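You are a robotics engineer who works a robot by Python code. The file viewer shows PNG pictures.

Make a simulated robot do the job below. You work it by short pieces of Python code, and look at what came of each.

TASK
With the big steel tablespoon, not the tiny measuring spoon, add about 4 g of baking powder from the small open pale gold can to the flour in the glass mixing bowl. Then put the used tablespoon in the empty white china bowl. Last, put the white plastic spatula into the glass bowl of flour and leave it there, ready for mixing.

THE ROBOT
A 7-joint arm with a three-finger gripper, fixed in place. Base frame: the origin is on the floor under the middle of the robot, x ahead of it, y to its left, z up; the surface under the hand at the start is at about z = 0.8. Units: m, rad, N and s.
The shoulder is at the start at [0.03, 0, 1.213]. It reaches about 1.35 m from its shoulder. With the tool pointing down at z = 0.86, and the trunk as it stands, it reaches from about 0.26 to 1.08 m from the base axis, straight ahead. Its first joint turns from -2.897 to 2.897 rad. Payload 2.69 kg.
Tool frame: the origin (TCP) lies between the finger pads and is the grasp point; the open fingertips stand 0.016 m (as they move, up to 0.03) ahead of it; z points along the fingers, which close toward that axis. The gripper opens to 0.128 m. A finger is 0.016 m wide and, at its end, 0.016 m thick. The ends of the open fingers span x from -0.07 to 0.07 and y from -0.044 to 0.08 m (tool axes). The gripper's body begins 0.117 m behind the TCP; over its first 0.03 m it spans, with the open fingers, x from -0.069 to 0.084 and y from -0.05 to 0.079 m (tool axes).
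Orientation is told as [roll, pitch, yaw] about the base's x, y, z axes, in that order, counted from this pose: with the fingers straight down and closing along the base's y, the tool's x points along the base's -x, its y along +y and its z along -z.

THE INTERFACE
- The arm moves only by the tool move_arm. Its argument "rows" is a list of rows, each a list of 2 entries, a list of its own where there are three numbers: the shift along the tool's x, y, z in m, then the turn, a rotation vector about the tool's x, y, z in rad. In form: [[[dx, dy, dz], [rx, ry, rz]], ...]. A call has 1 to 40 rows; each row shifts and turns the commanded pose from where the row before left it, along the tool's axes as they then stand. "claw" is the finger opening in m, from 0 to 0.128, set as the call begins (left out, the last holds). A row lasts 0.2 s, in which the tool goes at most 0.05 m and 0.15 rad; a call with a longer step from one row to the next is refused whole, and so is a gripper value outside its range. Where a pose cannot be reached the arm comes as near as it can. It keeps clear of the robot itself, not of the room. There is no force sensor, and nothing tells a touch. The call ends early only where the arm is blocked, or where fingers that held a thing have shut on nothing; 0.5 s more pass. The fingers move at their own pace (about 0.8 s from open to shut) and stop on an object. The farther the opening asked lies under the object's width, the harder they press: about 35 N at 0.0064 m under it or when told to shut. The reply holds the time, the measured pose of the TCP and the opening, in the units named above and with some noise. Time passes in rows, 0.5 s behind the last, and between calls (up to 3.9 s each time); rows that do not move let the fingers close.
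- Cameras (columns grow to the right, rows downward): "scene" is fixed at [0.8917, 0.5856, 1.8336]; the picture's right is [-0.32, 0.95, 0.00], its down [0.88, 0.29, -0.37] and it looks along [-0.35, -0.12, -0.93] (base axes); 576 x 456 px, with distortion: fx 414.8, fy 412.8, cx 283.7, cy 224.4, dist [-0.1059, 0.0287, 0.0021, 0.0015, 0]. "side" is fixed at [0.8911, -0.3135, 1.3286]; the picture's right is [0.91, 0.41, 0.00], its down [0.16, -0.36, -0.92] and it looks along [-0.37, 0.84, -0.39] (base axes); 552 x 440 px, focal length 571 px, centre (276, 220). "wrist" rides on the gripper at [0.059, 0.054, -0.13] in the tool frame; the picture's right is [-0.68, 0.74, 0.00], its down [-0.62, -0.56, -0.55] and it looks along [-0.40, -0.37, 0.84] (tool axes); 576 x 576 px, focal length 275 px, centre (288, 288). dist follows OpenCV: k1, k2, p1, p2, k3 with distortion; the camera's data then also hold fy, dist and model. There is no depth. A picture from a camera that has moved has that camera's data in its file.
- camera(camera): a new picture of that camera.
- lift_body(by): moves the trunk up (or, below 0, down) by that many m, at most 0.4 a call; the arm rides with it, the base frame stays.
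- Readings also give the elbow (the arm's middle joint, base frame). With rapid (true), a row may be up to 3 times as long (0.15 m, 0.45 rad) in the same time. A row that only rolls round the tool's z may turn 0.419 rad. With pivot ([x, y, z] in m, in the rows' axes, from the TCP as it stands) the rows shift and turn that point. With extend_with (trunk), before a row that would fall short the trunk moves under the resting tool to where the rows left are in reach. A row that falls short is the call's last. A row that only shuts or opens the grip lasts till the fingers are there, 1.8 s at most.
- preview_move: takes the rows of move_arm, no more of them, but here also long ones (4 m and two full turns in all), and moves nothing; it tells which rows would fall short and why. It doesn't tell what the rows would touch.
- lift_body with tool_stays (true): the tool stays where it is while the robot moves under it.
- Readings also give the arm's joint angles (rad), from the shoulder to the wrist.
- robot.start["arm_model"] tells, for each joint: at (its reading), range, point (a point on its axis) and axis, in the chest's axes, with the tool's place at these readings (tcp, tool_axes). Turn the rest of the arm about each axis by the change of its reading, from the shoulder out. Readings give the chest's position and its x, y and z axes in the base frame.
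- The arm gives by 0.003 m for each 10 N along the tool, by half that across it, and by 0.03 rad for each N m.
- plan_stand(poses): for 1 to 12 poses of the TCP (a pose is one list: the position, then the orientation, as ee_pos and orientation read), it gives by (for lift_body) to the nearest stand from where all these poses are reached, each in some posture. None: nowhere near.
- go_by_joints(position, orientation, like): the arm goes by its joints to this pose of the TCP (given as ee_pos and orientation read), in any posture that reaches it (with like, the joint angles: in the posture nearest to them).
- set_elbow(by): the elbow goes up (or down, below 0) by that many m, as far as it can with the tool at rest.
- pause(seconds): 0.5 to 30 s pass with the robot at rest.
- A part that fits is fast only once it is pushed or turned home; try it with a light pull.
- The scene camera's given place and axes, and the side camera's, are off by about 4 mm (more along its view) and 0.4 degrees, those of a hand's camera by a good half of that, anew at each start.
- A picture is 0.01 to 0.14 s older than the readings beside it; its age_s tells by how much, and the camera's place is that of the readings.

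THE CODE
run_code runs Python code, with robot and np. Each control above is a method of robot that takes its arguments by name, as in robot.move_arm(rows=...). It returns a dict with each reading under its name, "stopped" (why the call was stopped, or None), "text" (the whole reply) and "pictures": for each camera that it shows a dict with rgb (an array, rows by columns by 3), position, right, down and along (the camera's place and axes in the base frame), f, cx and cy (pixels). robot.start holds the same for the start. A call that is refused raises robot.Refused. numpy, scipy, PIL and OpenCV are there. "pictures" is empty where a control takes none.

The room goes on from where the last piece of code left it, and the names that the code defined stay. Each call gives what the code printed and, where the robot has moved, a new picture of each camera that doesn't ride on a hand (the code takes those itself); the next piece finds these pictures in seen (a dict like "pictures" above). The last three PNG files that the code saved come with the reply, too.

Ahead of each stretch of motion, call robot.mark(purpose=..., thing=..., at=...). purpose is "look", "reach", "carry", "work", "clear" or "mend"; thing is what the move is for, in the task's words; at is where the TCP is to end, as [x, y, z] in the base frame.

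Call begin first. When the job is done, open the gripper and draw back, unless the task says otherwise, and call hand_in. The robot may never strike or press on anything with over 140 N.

Request:
begin()

```text
The code runs in /workdir/runs/start0.
time: 0.0
ee_pos: [0.7078, 0.2632, 1.1931]
orientation: [0.001, 0.0, 0.001]
opening: 0.128
joint angles: [-0.368, 0.213, 0.419, 1.438, 0.0, 1.072, 0.368]
elbow: [0.2706, 0.093, 1.6765]
trunk travel left (down, up): [-0.16, 0.19]
chest position: [0.0004, 0.0008, 1.2124]
chest axes: [[1.0, 0.0004, -0.0001], [-0.0004, 1.0, -0.0001], [0.0001, 0.0001, 1.0]]
at 0 s; pictures: scene, side
```

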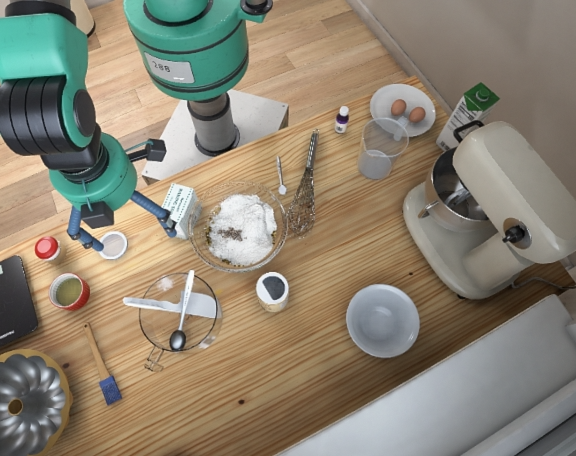

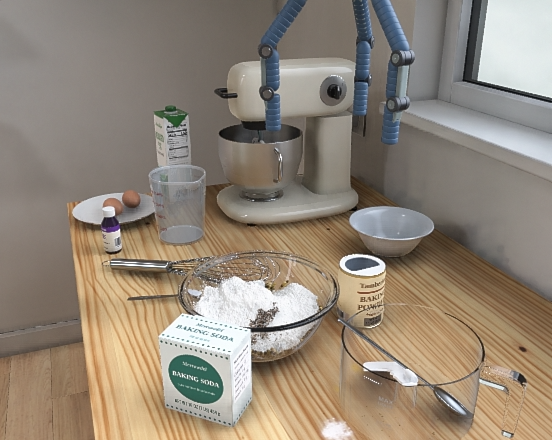

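```python
from PIL import Image
import cv2
print({k:(v if k not in('pictures',) else list(v.keys())) for k,v in robot.start.items()})
P=robot.start['pictures']
def save(name,rgb,box=None,s=1):
    im=Image.fromarray(np.asarray(rgb).astype('uint8'))
    if box: im=im.crop(box)
    im=im.resize((int(im.width*s),int(im.height*s)),Image.BICUBIC)
    im.save(name)
w=robot.camera(camera='wrist')
print(w['text'])
print({k:v for k,v in w['pictures']['wrist'].items() if k!='rgb'})
print({k:v for k,v in P['scene'].items() if k!='rgb'})
save('a.png',P['scene']['rgb'],(100,160,340,400),4)
save('b.png',P['side']['rgb'],(290,220,552,440),4)
save('c.png',w['pictures']['wrist']['rgb'],None,1.7)
```

```text
{'stopped': None, 'text': 'time: 0.0\nee_pos: [0.7078, 0.2632, 1.1931]\norientation: [0.001, 0.0, 0.001]\nopening: 0.128\njoint angles: [-0.368, 0.213, 0.419, 1.438, 0.0, 1.072, 0.368]\nelbow: [0.2706, 0.093, 1.6765]\ntrunk travel left (down, up): [-0.16, 0.19]\nchest position: [0.0004, 0.0008, 1.2124]\nchest axes: [[1.0, 0.0004, -0.0001], [-0.0004, 1.0, -0.0001], [0.0001, 0.0001, 1.0]]', 'time': 0.0, 'ee_pos': [0.7078, 0.2632, 1.1931], 'orientation': [0.001, 0.0, 0.001], 'opening': 0.128, 'joint angles': [-0.368, 0.213, 0.419, 1.438, 0.0, 1.072, 0.368], 'elbow': [0.2706, 0.093, 1.6765], 'trunk travel left (down, up)': [-0.16, 0.19], 'chest position': [0.0004, 0.0008, 1.2124], 'chest axes': [[1.0, 0.0004, -0.0001], [-0.0004, 1.0, -0.0001], [0.0001, 0.0001, 1.0]], 'pictures': ['scene', 'wrist', 'side'], 'arm_model': {'at': [-0.36896, 0.21363, 0.41853, 1.4378, 0.0, 1.07181, 0.36861], 'range': [[-2.86234, 2.86234], [-1.46608, 2.05949], [-0.45379, 1.65806], [0.03491, 2.56563], [-2.86234, 2.86234], [-2.00713, 2.00713], [-3.00197, 3.00197]], 'point': [[0.0299, -0.0001, -0.1777], [0.0299, -0.0001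, 0.0003], [0.0843, 0.021, 0.2696], [0.27, 0.0928, 0.4654], [0.4235, 0.1521, 0.427], [0.7068, 0.2617, 0.2615], [0.7068, 0.2617, 0.1915]], 'axis': [[0.0001, 0.0001, -1.0], [-0.3607, 0.9327, 0.0], [-0.3607, 0.9327, 0.0], [-0.3607, 0.9327, 0.0], [0.819, 0.3168, -0.4784], [-0.3607, 0.9327, 0.0], [0.0001, 0.0, -1.0]], 'slides': [False, False, False, False, False, False, False], 'tcp': [0.7069, 0.2617, -0.0185], 'tool_axes': [[-1.0, -0.0004, -0.0001], [-0.0004, 1.0, 0.0], [0.0001, 0.0, -1.0]]}}
taken
{'position': array([0.647 , 0.3173, 1.3237]), 'right': array([0.6767, 0.7363, 0.0012]), 'down': array([ 0.6155, -0.5665,  0.548 ]), 'along': array([ 0.4042, -0.37  , -0.8365]), 'f': 274.8, 'cx': 288.0, 'cy': 288.0, 'age_s': 0.095}
{'position': array([0.8917, 0.5856, 1.8336]), 'right': array([-0.318 ,  0.9481,  0.    ]), 'down': array([ 0.8791,  0.2949, -0.3745]), 'along': array([-0.355 , -0.1191, -0.9272]), 'f': 414.8, 'cx': 283.7, 'cy': 224.4, 'fy': 412.8, 'dist': array([-0.1059,  0.0287,  0.0021,  0.0015,  0.    ]), 'model': 'radial', 'age_s': 0.102}
at 0 s; pictures: a.png, b.png, c.png
```

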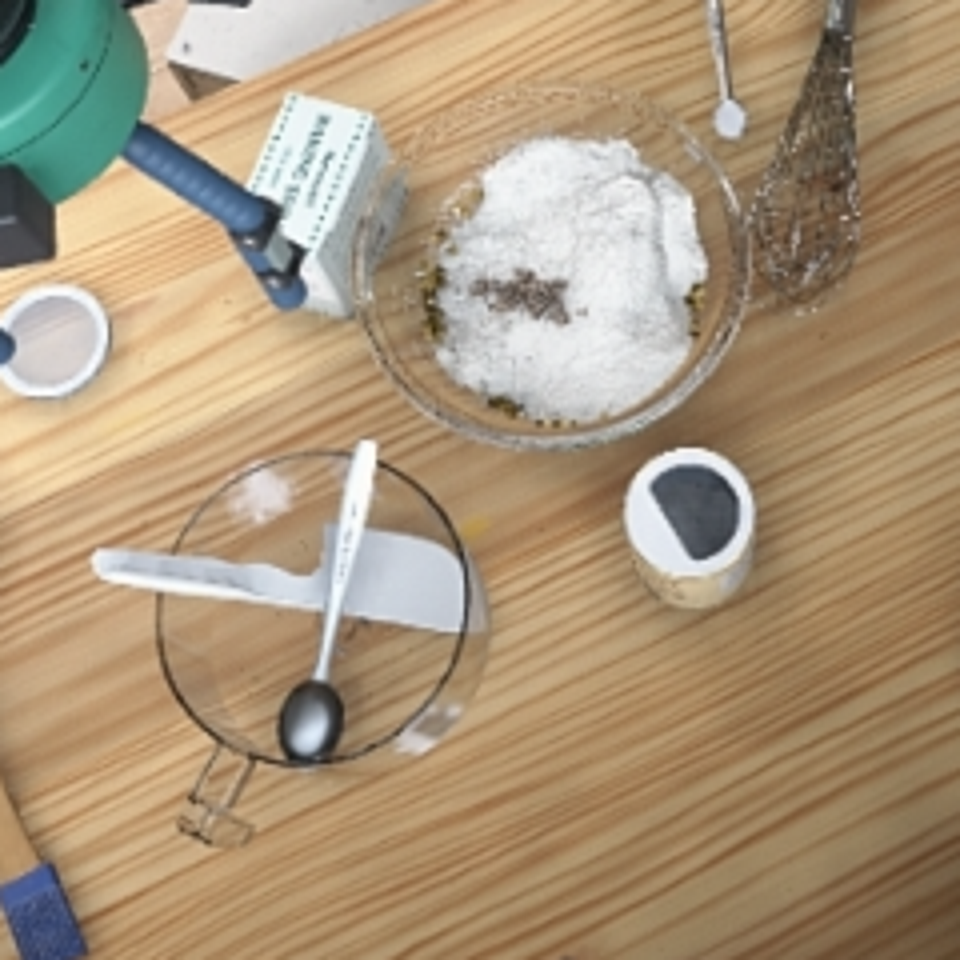

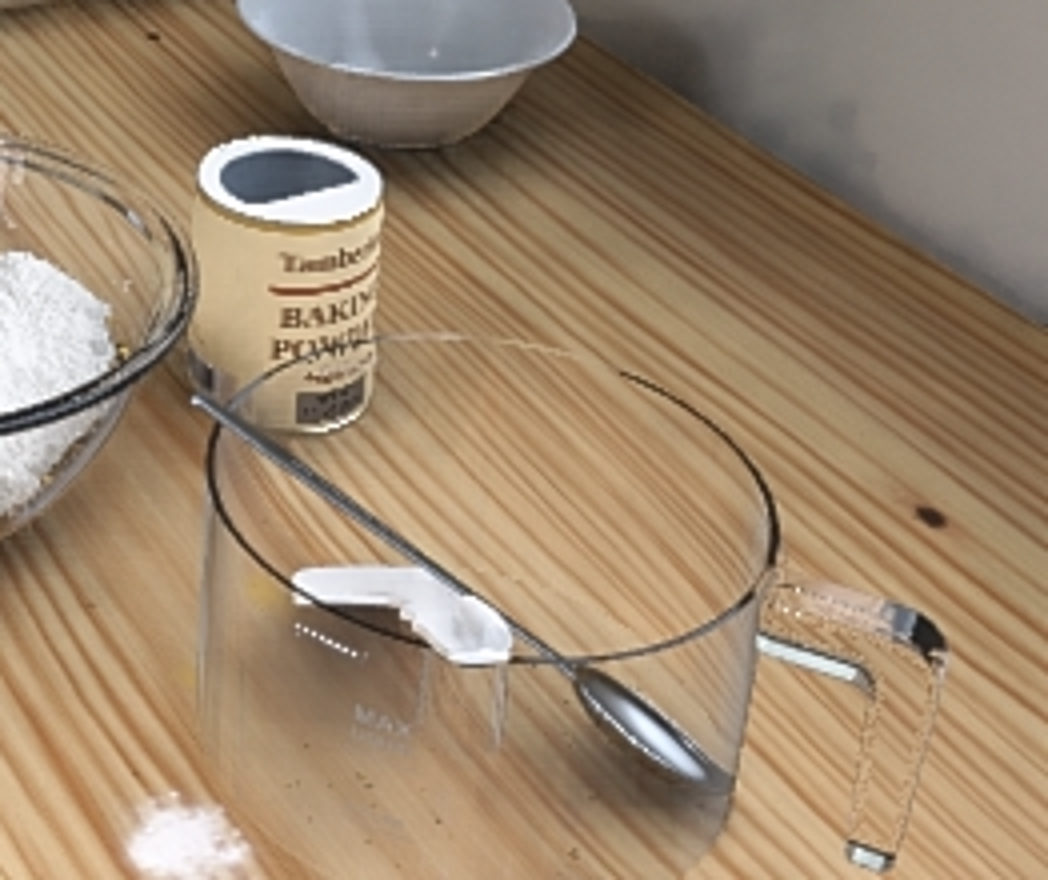

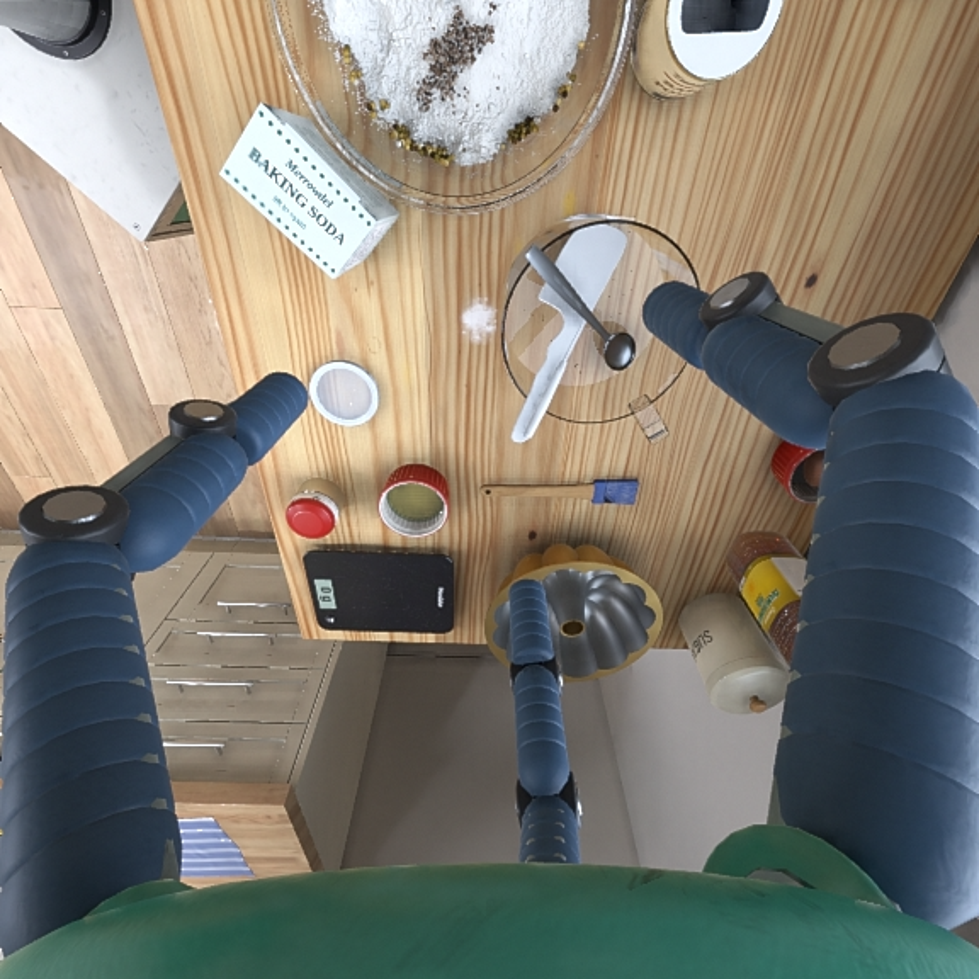

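```python
from scipy.spatial.transform import Rotation as Rot
from scipy.optimize import least_squares
def grab(cam,n=6):
    ps=[robot.camera(camera=cam)['pictures'][cam] for _ in range(n)]
    p=dict(ps[0]); p['rgb']=np.mean([np.asarray(q['rgb'],float) for q in ps],0)
    for k in('position','right','down','along'): p[k]=np.mean([q[k] for q in ps],0)
    return p
def K(p): return np.array([[p['f'],0,p['cx']],[0,p.get('fy',p['f']),p['cy']],[0,0,1.]])
def ray(p,uv):
    uv=np.array(uv,float).reshape(-1,1,2)
    n=cv2.undistortPoints(uv,K(p),np.array(p.get('dist',np.zeros(5)),float)).reshape(-1,2)
    d=n[:,:1]*p['right']+n[:,1:]*p['down']+p['along']
    d=d/np.linalg.norm(d,axis=1,keepdims=True)
    return d[0] if len(d)==1 else d
def proj(p,X):
    X=np.atleast_2d(X)-p['position']
    c=np.stack([X@p['right'],X@p['down'],X@p['along']],1)
    uv,_=cv2.projectPoints(c.reshape(-1,1,3),np.zeros(3),np.zeros(3),K(p),np.array(p.get('dist',np.zeros(5)),float))
    uv=uv.reshape(-1,2)
    return uv[0] if len(uv)==1 else uv
def onz(p,uv,z):
    d=np.atleast_2d(ray(p,uv)); r=p['position']+d*((z-p['position'][2])/d[:,2:3])
    return r[0] if len(r)==1 else r
def tri(obs):
    A=np.zeros((3,3));b=np.zeros(3)
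    for p,uv in obs:
        d=ray(p,uv);M=np.eye(3)-np.outer(d,d);A+=M;b+=M@p['position']
    X=np.linalg.solve(A,b)
    return X,[np.round(proj(p,X)-uv,1) for p,uv in obs]
from PIL import ImageDraw
def zoom(name,p,box,s,pts=None,grid=10,lines=None,gain=1):
    im=Image.fromarray(np.clip(np.asarray(p['rgb'],float)*gain,0,255).astype('uint8')).crop(box)
    im=im.resize((int(im.width*s),int(im.height*s)),Image.LANCZOS)
    d=ImageDraw.Draw(im)
    f=lambda u,v:((u-box[0]+.5)*s,(v-box[1]+.5)*s)
    if grid:
        for u in range(-(-box[0]//grid)*grid,box[2],grid):
            x,_=f(u,0); d.line([x,0,x,8],fill='red'); d.text((x+2,8),str(u),fill='red')
            for v in range(-(-box[1]//grid)*grid,box[3],grid):
                x,y=f(u,v); d.rectangle([x-.5,y-.5,x+.5,y+.5],fill='red')
        for v in range(-(-box[1]//grid)*grid,box[3],grid):
            _,y=f(0,v); d.line([0,y,8,y],fill='red'); d.text((10,y-5),str(v),fill='red')
    if pts is not None:
        for uv in np.atleast_2d(proj(p,np.array(pts))):
            x,y=f(*uv); d.ellipse([x-1.5,y-1.5,x+1.5,y+1.5],fill='lime')
    im.save(name)
S0=grab('scene');D0=grab('side');W0=grab('wrist')
zoom('a.png',S0,(115,260,235,380),8)
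zoom('b.png',D0,(325,295,495,440),6)
zoom('c.png',W0,(285,115,425,275),7)
```

```text
at 0 s; pictures: a.png, b.png, c.png
```

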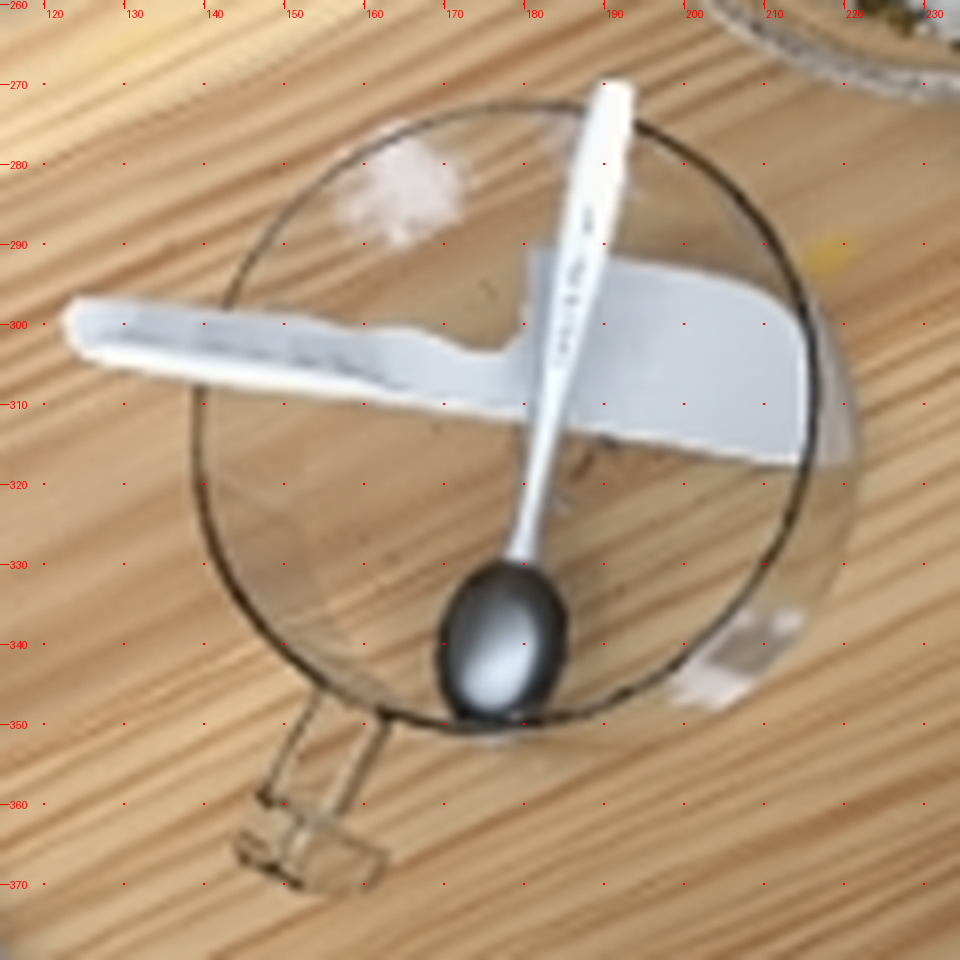

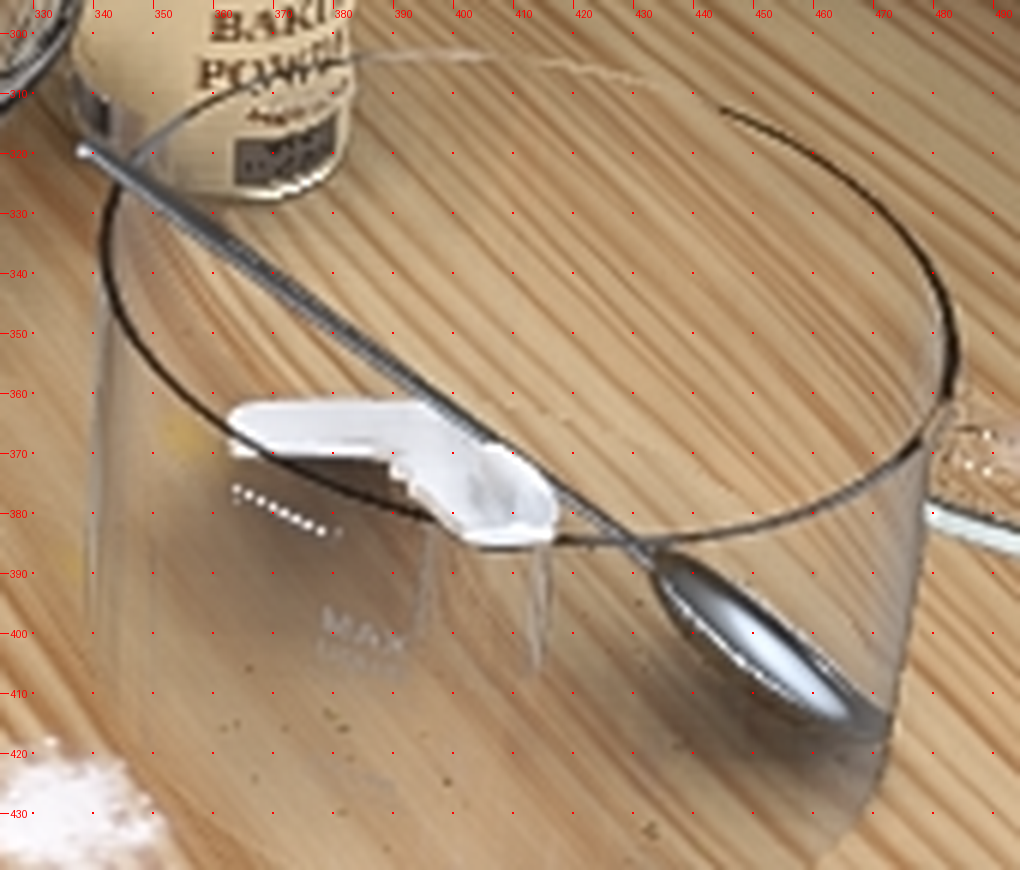

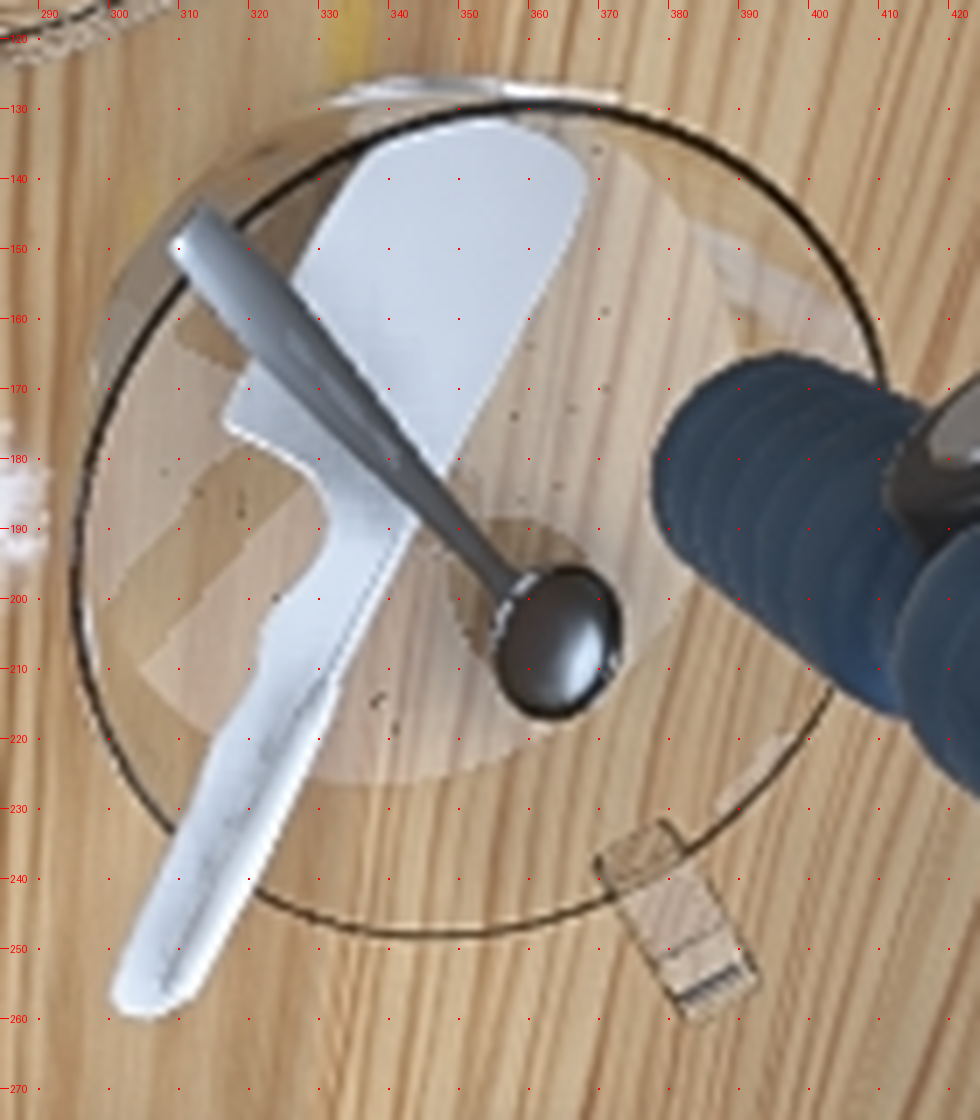

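```python
np.set_printoptions(precision=4,suppress=True)
print('sp end',tri([(S0,(191.2,269.7)),(D0,(338,318.5)),(W0,(311,146.3))]))
print('sp neck',tri([(S0,(179.3,329.7)),(D0,(433.5,387)),(W0,(357.3,198.5))]))
print('sp tip',tri([(S0,(175,351)),(D0,(472,417)),(W0,(369.5,214))]))
print('sp tip',tri([(S0,(175,351)),(D0,(472,417))]))
print('spat end',tri([(S0,(122.7,300.5)),(D0,(410,378)),(W0,(305,259))]))
print('spat heel',tri([(S0,(180.5,290.5)),(D0,(363,369.5)),(W0,(316.5,175))]))
print('blob',tri([(S0,(164.5,283)),(D0,(336,429.5)),(W0,(281,187))]))
zoom('a.png',S0,(245,260,305,320),16,grid=5)
zoom('b.png',D0,(320,245,410,335),11,grid=5)
zoom('c.png',W0,(365,0,475,70),9)
```

```text
sp end (array([0.7064, 0.3063, 0.9136]), [array([ 3.4, -2.5]), array([1. , 0.9]), array([0.4, 7. ])])
sp neck (array([0.8363, 0.3138, 0.837 ]), [array([ 3.7, -3.1]), array([0.5, 2.3]), array([1.5, 5.6])])
sp tip (array([0.8874, 0.3148, 0.8056]), [array([ 3.2, -2.4]), array([-0.1,  2.2]), array([1.3, 4.4])])
sp tip (array([0.8912, 0.3114, 0.8119]), [array([ 0.6, -1.6]), array([3.3, 0.9])])
spat end (array([0.8235, 0.1955, 0.9322]), [array([ 4.8, -3.3]), array([2.1, 3.6]), array([1.1, 6.1])])
spat heel (array([0.7509, 0.2856, 0.8591]), [array([ 3.6, -2.9]), array([1.9, 1.5]), array([0.3, 5.7])])
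blob (array([0.7369, 0.2224, 0.8067]), [array([ 3.9, -3.5]), array([1.5, 2.4]), array([1.7, 6. ])])
at 0 s; pictures: a.png, b.png, c.png
```

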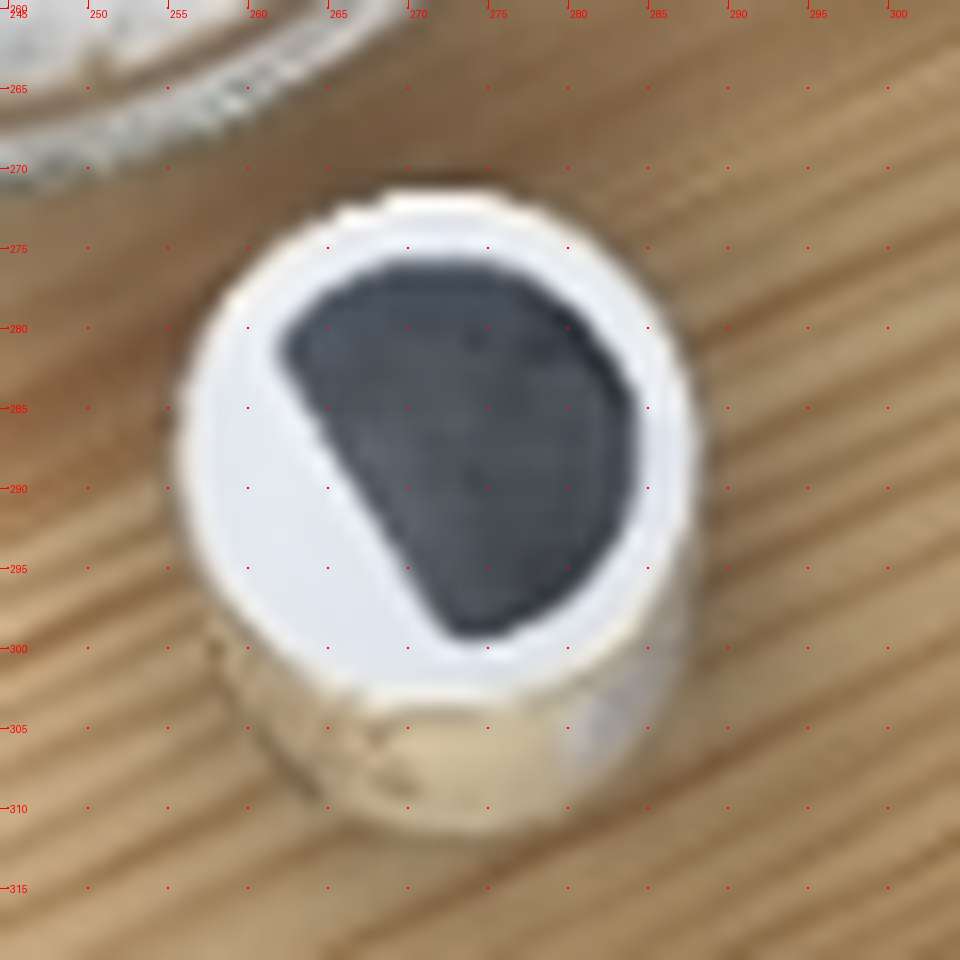

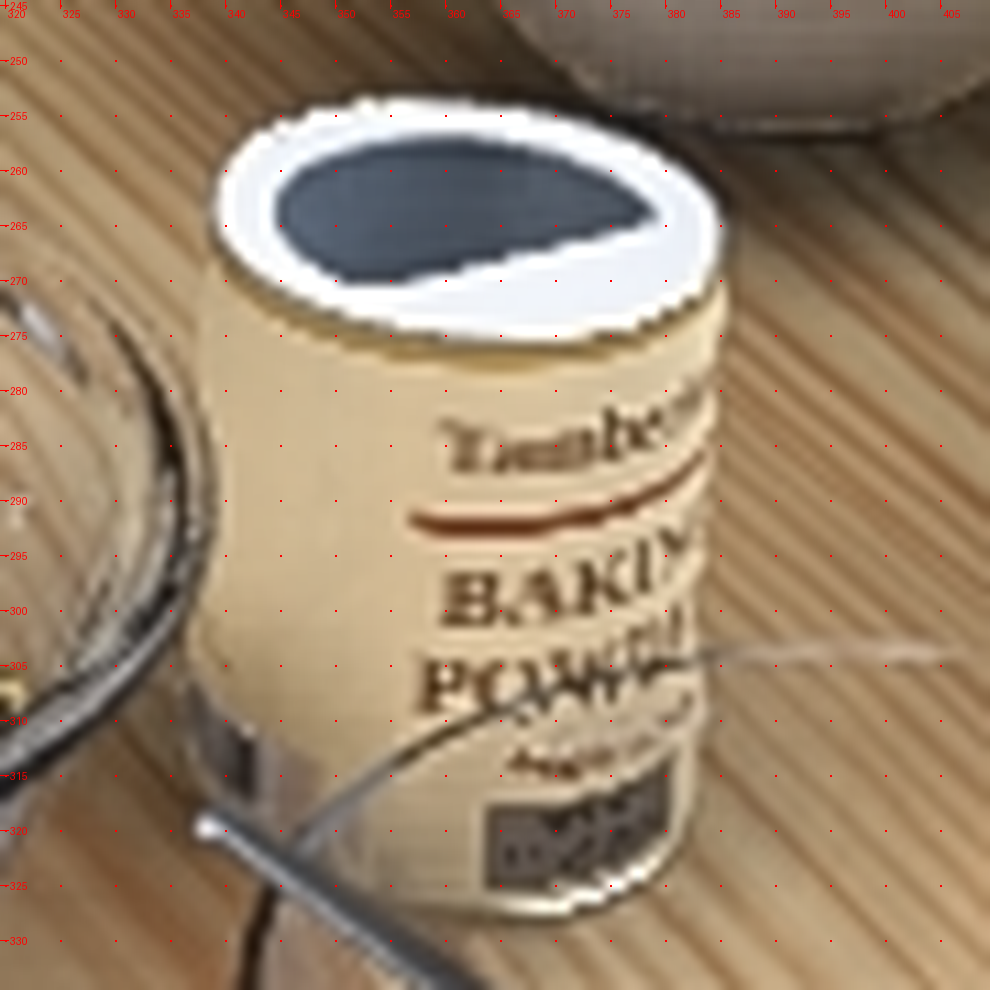

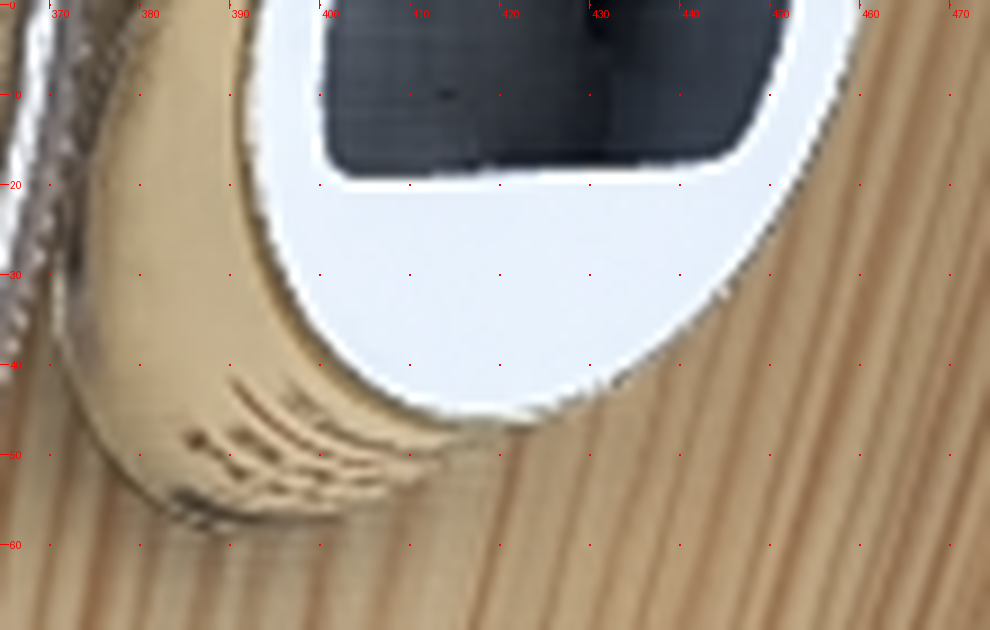

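```python
S0=grab('scene',16);D0=grab('side',16);W0=grab('wrist',16)
zoom('t1.png',S0,(255,270,290,305),14,grid=0,gain=2.5)
zoom('t2.png',D0,(338,250,388,280),10,grid=0,gain=2.3)
zoom('t3.png',W0,(395,0,460,25),9,grid=0,gain=3)
im=Image.new('RGB',(1100,560))
im.paste(Image.open('t1.png'),(0,0));im.paste(Image.open('t2.png'),(500,0));im.paste(Image.open('t3.png'),(500,310));im.save('a.png')
import os
for f in('t1.png','t2.png','t3.png'): os.remove(f)
def ortho(p,z,x0,x1,y0,y1,res):
    xs=np.arange(x0,x1,res);ys=np.arange(y0,y1,res)
    X,Y=np.meshgrid(xs,ys,indexing='ij')
    Pw=np.stack([X.ravel(),Y.ravel(),np.full(X.size,z)],1)
    uv=proj(p,Pw); uv[(Pw-p['position'])@p['along']<0.01]=-10
    uv=uv.reshape(X.shape+(2,)).astype('float32')
    return cv2.remap(np.asarray(p['rgb'],'float32'),uv[...,0],uv[...,1],cv2.INTER_CUBIC)
o=[ortho(p,0.8,0.35,1.2,-0.2,1.1,0.0013) for p in(S0,D0,W0)]
save('b.png',np.clip(np.vstack([o[0],o[2]]),0,255))
save('c.png',np.clip(o[1],0,255))
```

```text
at 0 s; pictures: a.png, b.png, c.png
```

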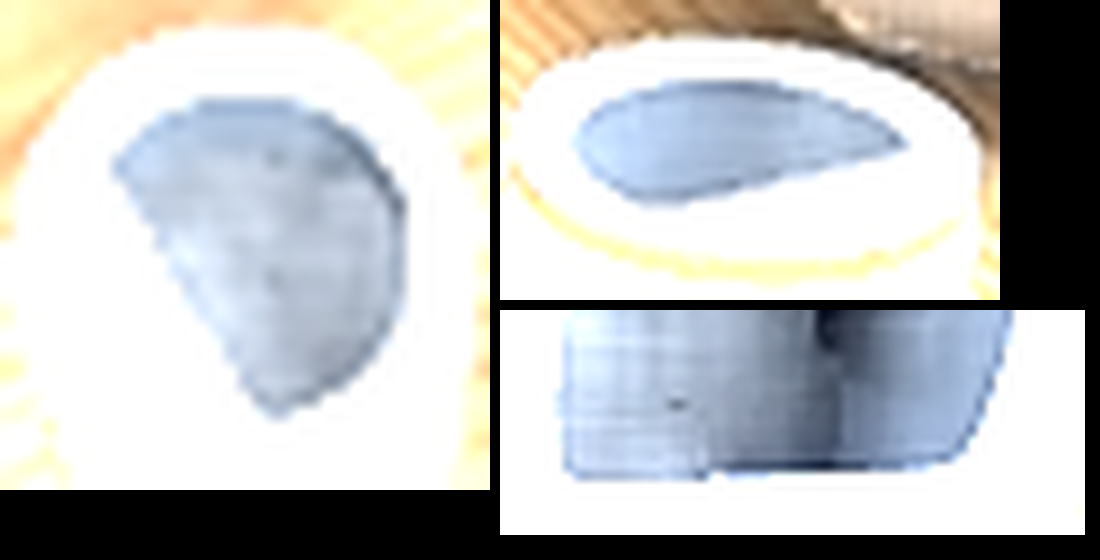

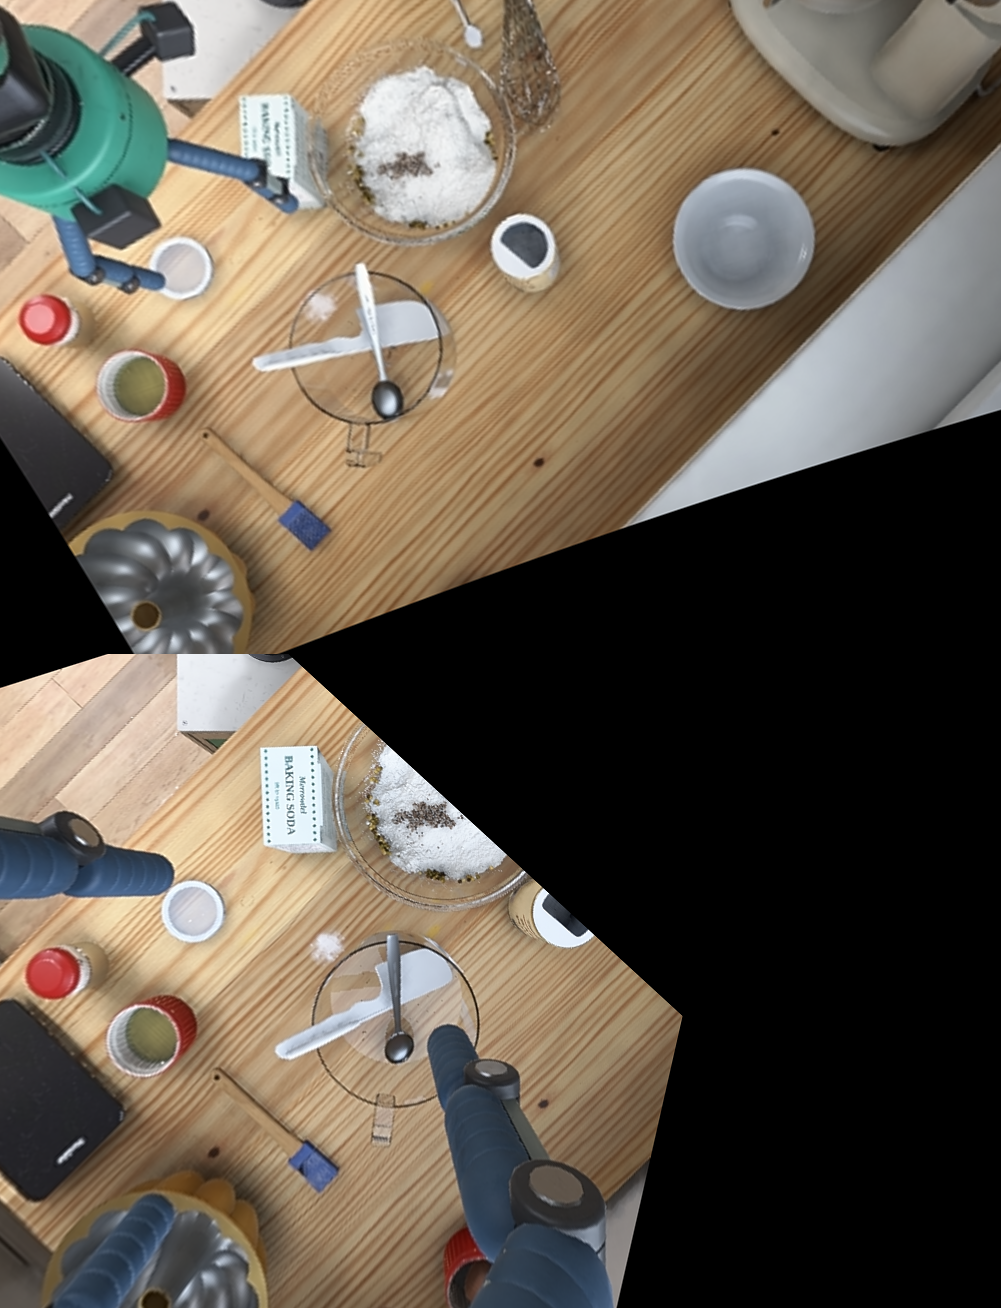

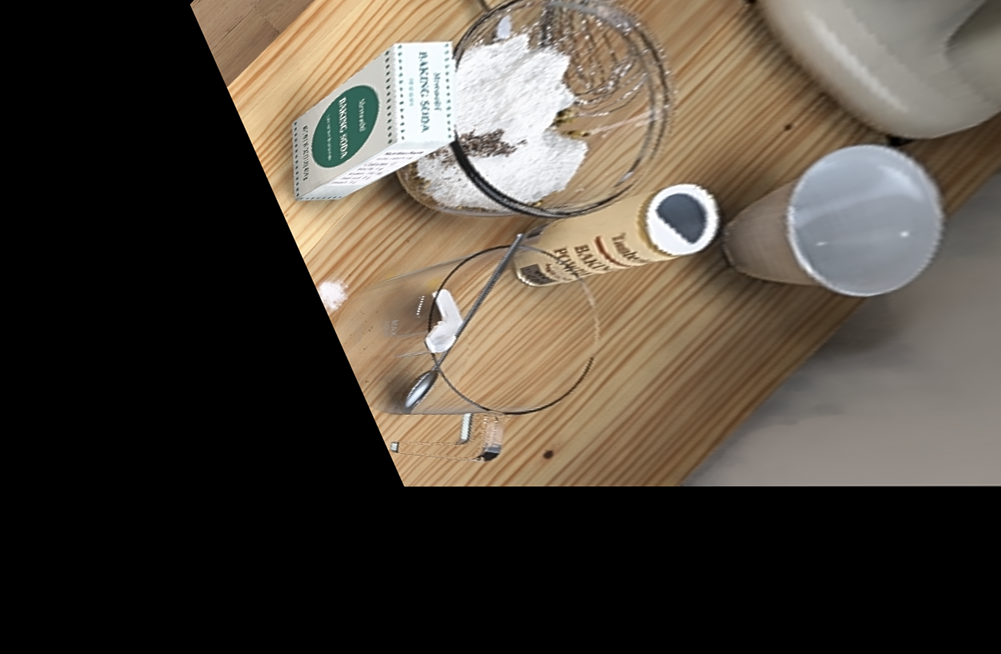

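```python
zoom('a.png',S0,(55,170,205,270),7)
zoom('b.png',D0,(245,20,425,155),6)
zoom('c.png',W0,(90,140,470,400),3,grid=20)
rs=[robot.camera(camera='wrist') for _ in range(2)]
print([k for k in rs[0]])
print(W0['position'],W0['right'],W0['down'],W0['along'])
print({k:v for k,v in D0.items() if k!='rgb'})
```

```text
['stopped', 'text', 'taken', 'pictures']
[0.647  0.3173 1.3237] [0.6767 0.7363 0.0012] [ 0.6155 -0.5665  0.548 ] [ 0.4042 -0.37   -0.8365]
{'position': array([ 0.8911, -0.3135,  1.3286]), 'right': array([0.9138, 0.4062, 0.    ]), 'down': array([ 0.1589, -0.3575, -0.9203]), 'along': array([-0.3739,  0.8409, -0.3912]), 'f': 571.2, 'cx': 276.0, 'cy': 220.0, 'age_s': 0.098}
at 0 s; pictures: a.png, b.png, c.png
```

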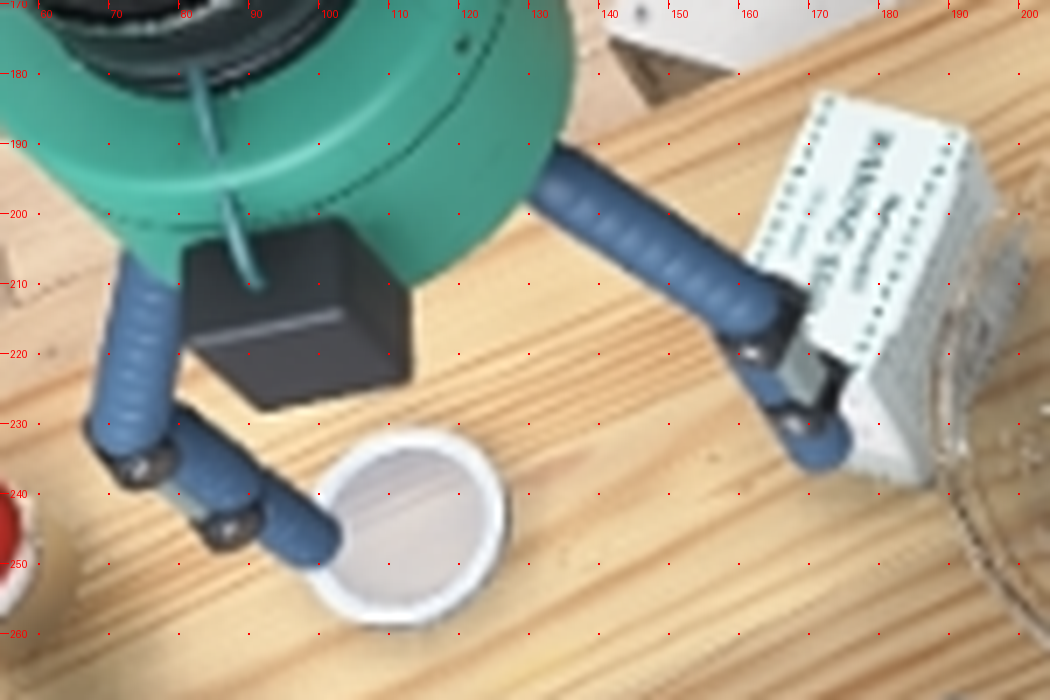

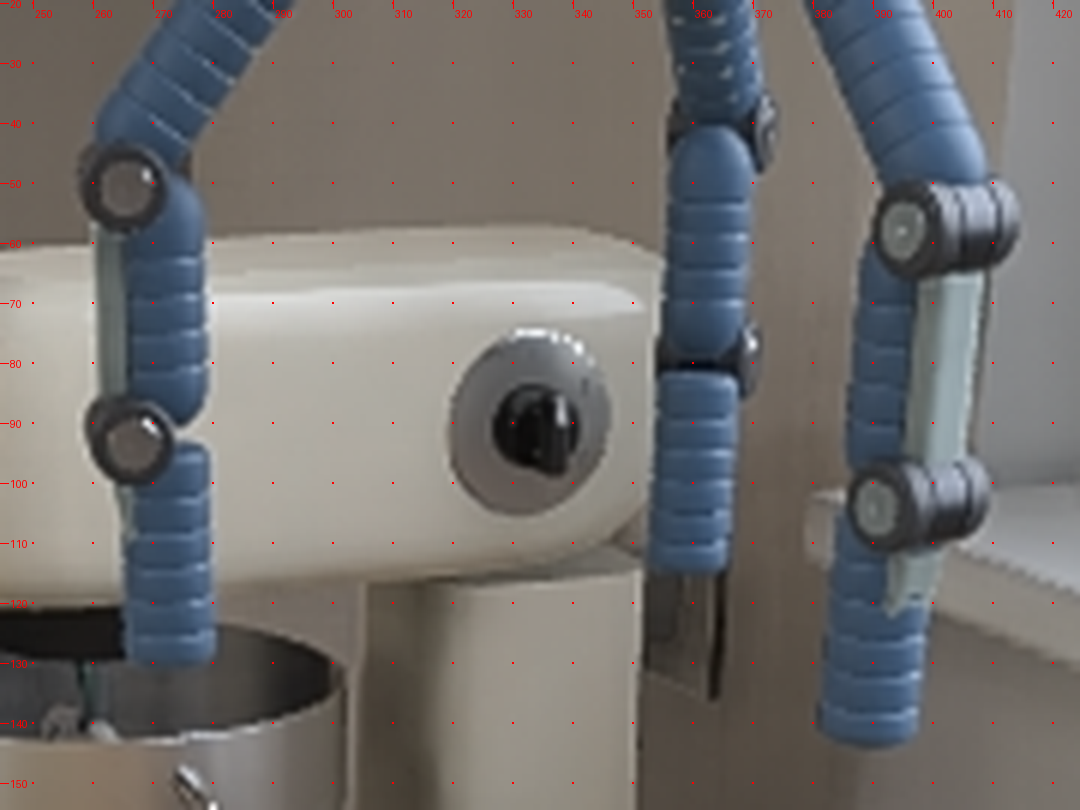

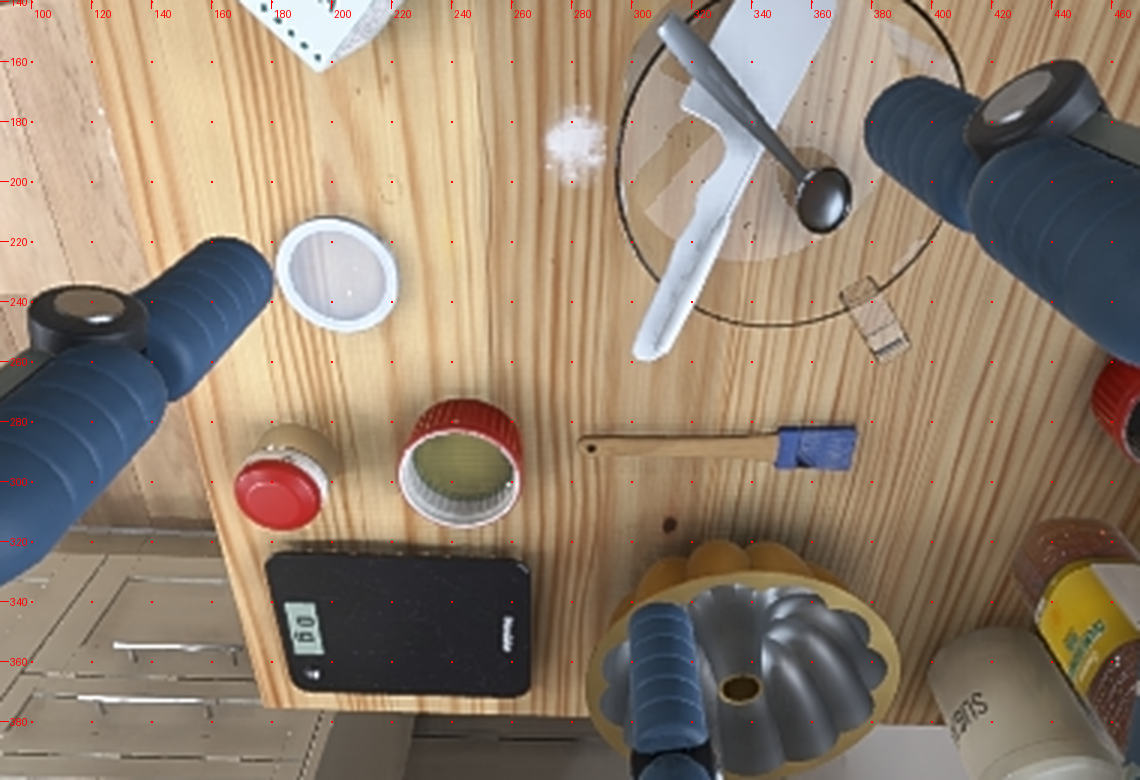

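```python
R0=np.diag([-1.,1,-1])
def Rof(rpy): return Rot.from_euler('xyz',rpy).as_matrix()@R0
def rpyof(R): return Rot.from_matrix(R@R0.T).as_euler('xyz')
def blob(p,uv,r=4):
    g=np.asarray(p['rgb'],float).mean(2);u,v=np.round(uv).astype(int)
    for _ in range(3):
        w=g[v-r:v+r+1,u-r:u+r+1]; t=(np.median(w)+w.min())/2
        m=np.clip(t-w,0,None); yy,xx=np.mgrid[-r:r+1,-r:r+1]
        c=np.array([u+(m*xx).sum()/m.sum(),v+(m*yy).sum()/m.sum()]);u,v=np.round(c).astype(int)
    return c
ob=lambda c,r:np.array([0.35+r*.0013,-0.2+c*.0013,0.8])
cams={'S':S0,'D':D0,'W0':W0}
def kn(**kw): return {k:blob(cams[k],proj(cams[k],ob(*v)),5) for k,v in kw.items()}
F={}
F['k1']=(kn(S=(538,462),D=(548,454),W0=(543,450)),0)
F['k2']=(kn(S=(205,514),W0=(214,498)),0)
F['k3']=(kn(S=(775,131),D=(788,127)),0)
F['hole']=({k:blob(cams[k],proj(cams[k],ob(*v)),2) for k,v in dict(S=(206,435),W0=(218,423)).items()},None)
F['blob']=(dict(S=(164.5,283),D=(336,429.5),W0=(281,187.5)),0.0005)
F['spend']=(dict(S=(191.2,269.7),D=(338,318.5),W0=(311,146.3)),None)
F['spneck']=(dict(S=(179.3,329.7),D=(433.5,387),W0=(357.3,198.5)),None)
F['heel']=(dict(S=(180.5,290.5),D=(363,369.5),W0=(316.5,175)),None)
F['d1']=(dict(S=(262,281),D=(352.5,270.5),W0=(401.5,19)),None)
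F['d2']=(dict(S=(273,299.3),D=(379,264.5),W0=(446,17)),None)
print(F)
p0=np.array(robot.start['ee_pos']);Rs=Rof(robot.start['orientation'])
tips=np.array([[0,.072,.016],[.0624,-.036,.016],[-.0624,-.036,.016]])
circ=lambda c,r,n=24,a=(1,0,0),b=(0,1,0):np.array([np.array(c)+r*(np.cos(t)*np.array(a)+np.sin(t)*np.array(b)) for t in np.linspace(0,2*np.pi,n,endpoint=False)])
tp=np.vstack([circ(p0+Rs@t,.008) for t in tips])
zoom('a.png',S0,(55,170,205,270),7,pts=tp)
zoom('b.png',D0,(245,80,425,155),6,pts=tp)
zoom('c.png',W0,(120,140,440,400),3.5,grid=20,pts=tp)
for c in cams.values(): print(proj(c,p0+tips@Rs.T))
```

```text
{'k1': ({'S': array([241.0552, 401.4789]), 'D': array([522.2892, 348.7518]), 'W0': array([476.9185, 164.8325])}, 0), 'k2': ({'S': array([ 65.3884, 365.3726]), 'W0': array([312.9664, 314.9779])}, 0), 'k3': ({'S': array([410.3175, 273.4697]), 'D': array([327.8428, 228.9159])}, 0), 'hole': ({'S': array([ 85.229 , 325.4612]), 'W0': array([286.6395, 289.1976])}, None), 'blob': ({'S': (164.5, 283), 'D': (336, 429.5), 'W0': (281, 187.5)}, 0.0005), 'spend': ({'S': (191.2, 269.7), 'D': (338, 318.5), 'W0': (311, 146.3)}, None), 'spneck': ({'S': (179.3, 329.7), 'D': (433.5, 387), 'W0': (357.3, 198.5)}, None), 'heel': ({'S': (180.5, 290.5), 'D': (363, 369.5), 'W0': (316.5, 175)}, None), 'd1': ({'S': (262, 281), 'D': (352.5, 270.5), 'W0': (401.5, 19)}, None), 'd2': ({'S': (273, 299.3), 'D': (379, 264.5), 'W0': (446, 17)}, None)}
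[[179.0905 230.4319]
 [139.2144 182.5307]
 [107.6259 244.0295]]
[[357.3933 116.7604]
 [271.4039 132.4383]
 [387.5599 145.3585]]
[[393.8418 184.1957]
 [168.4311 234.4997]
 [310.6149 350.086 ]]
at 0 s; pictures: a.png, b.png, c.png
```

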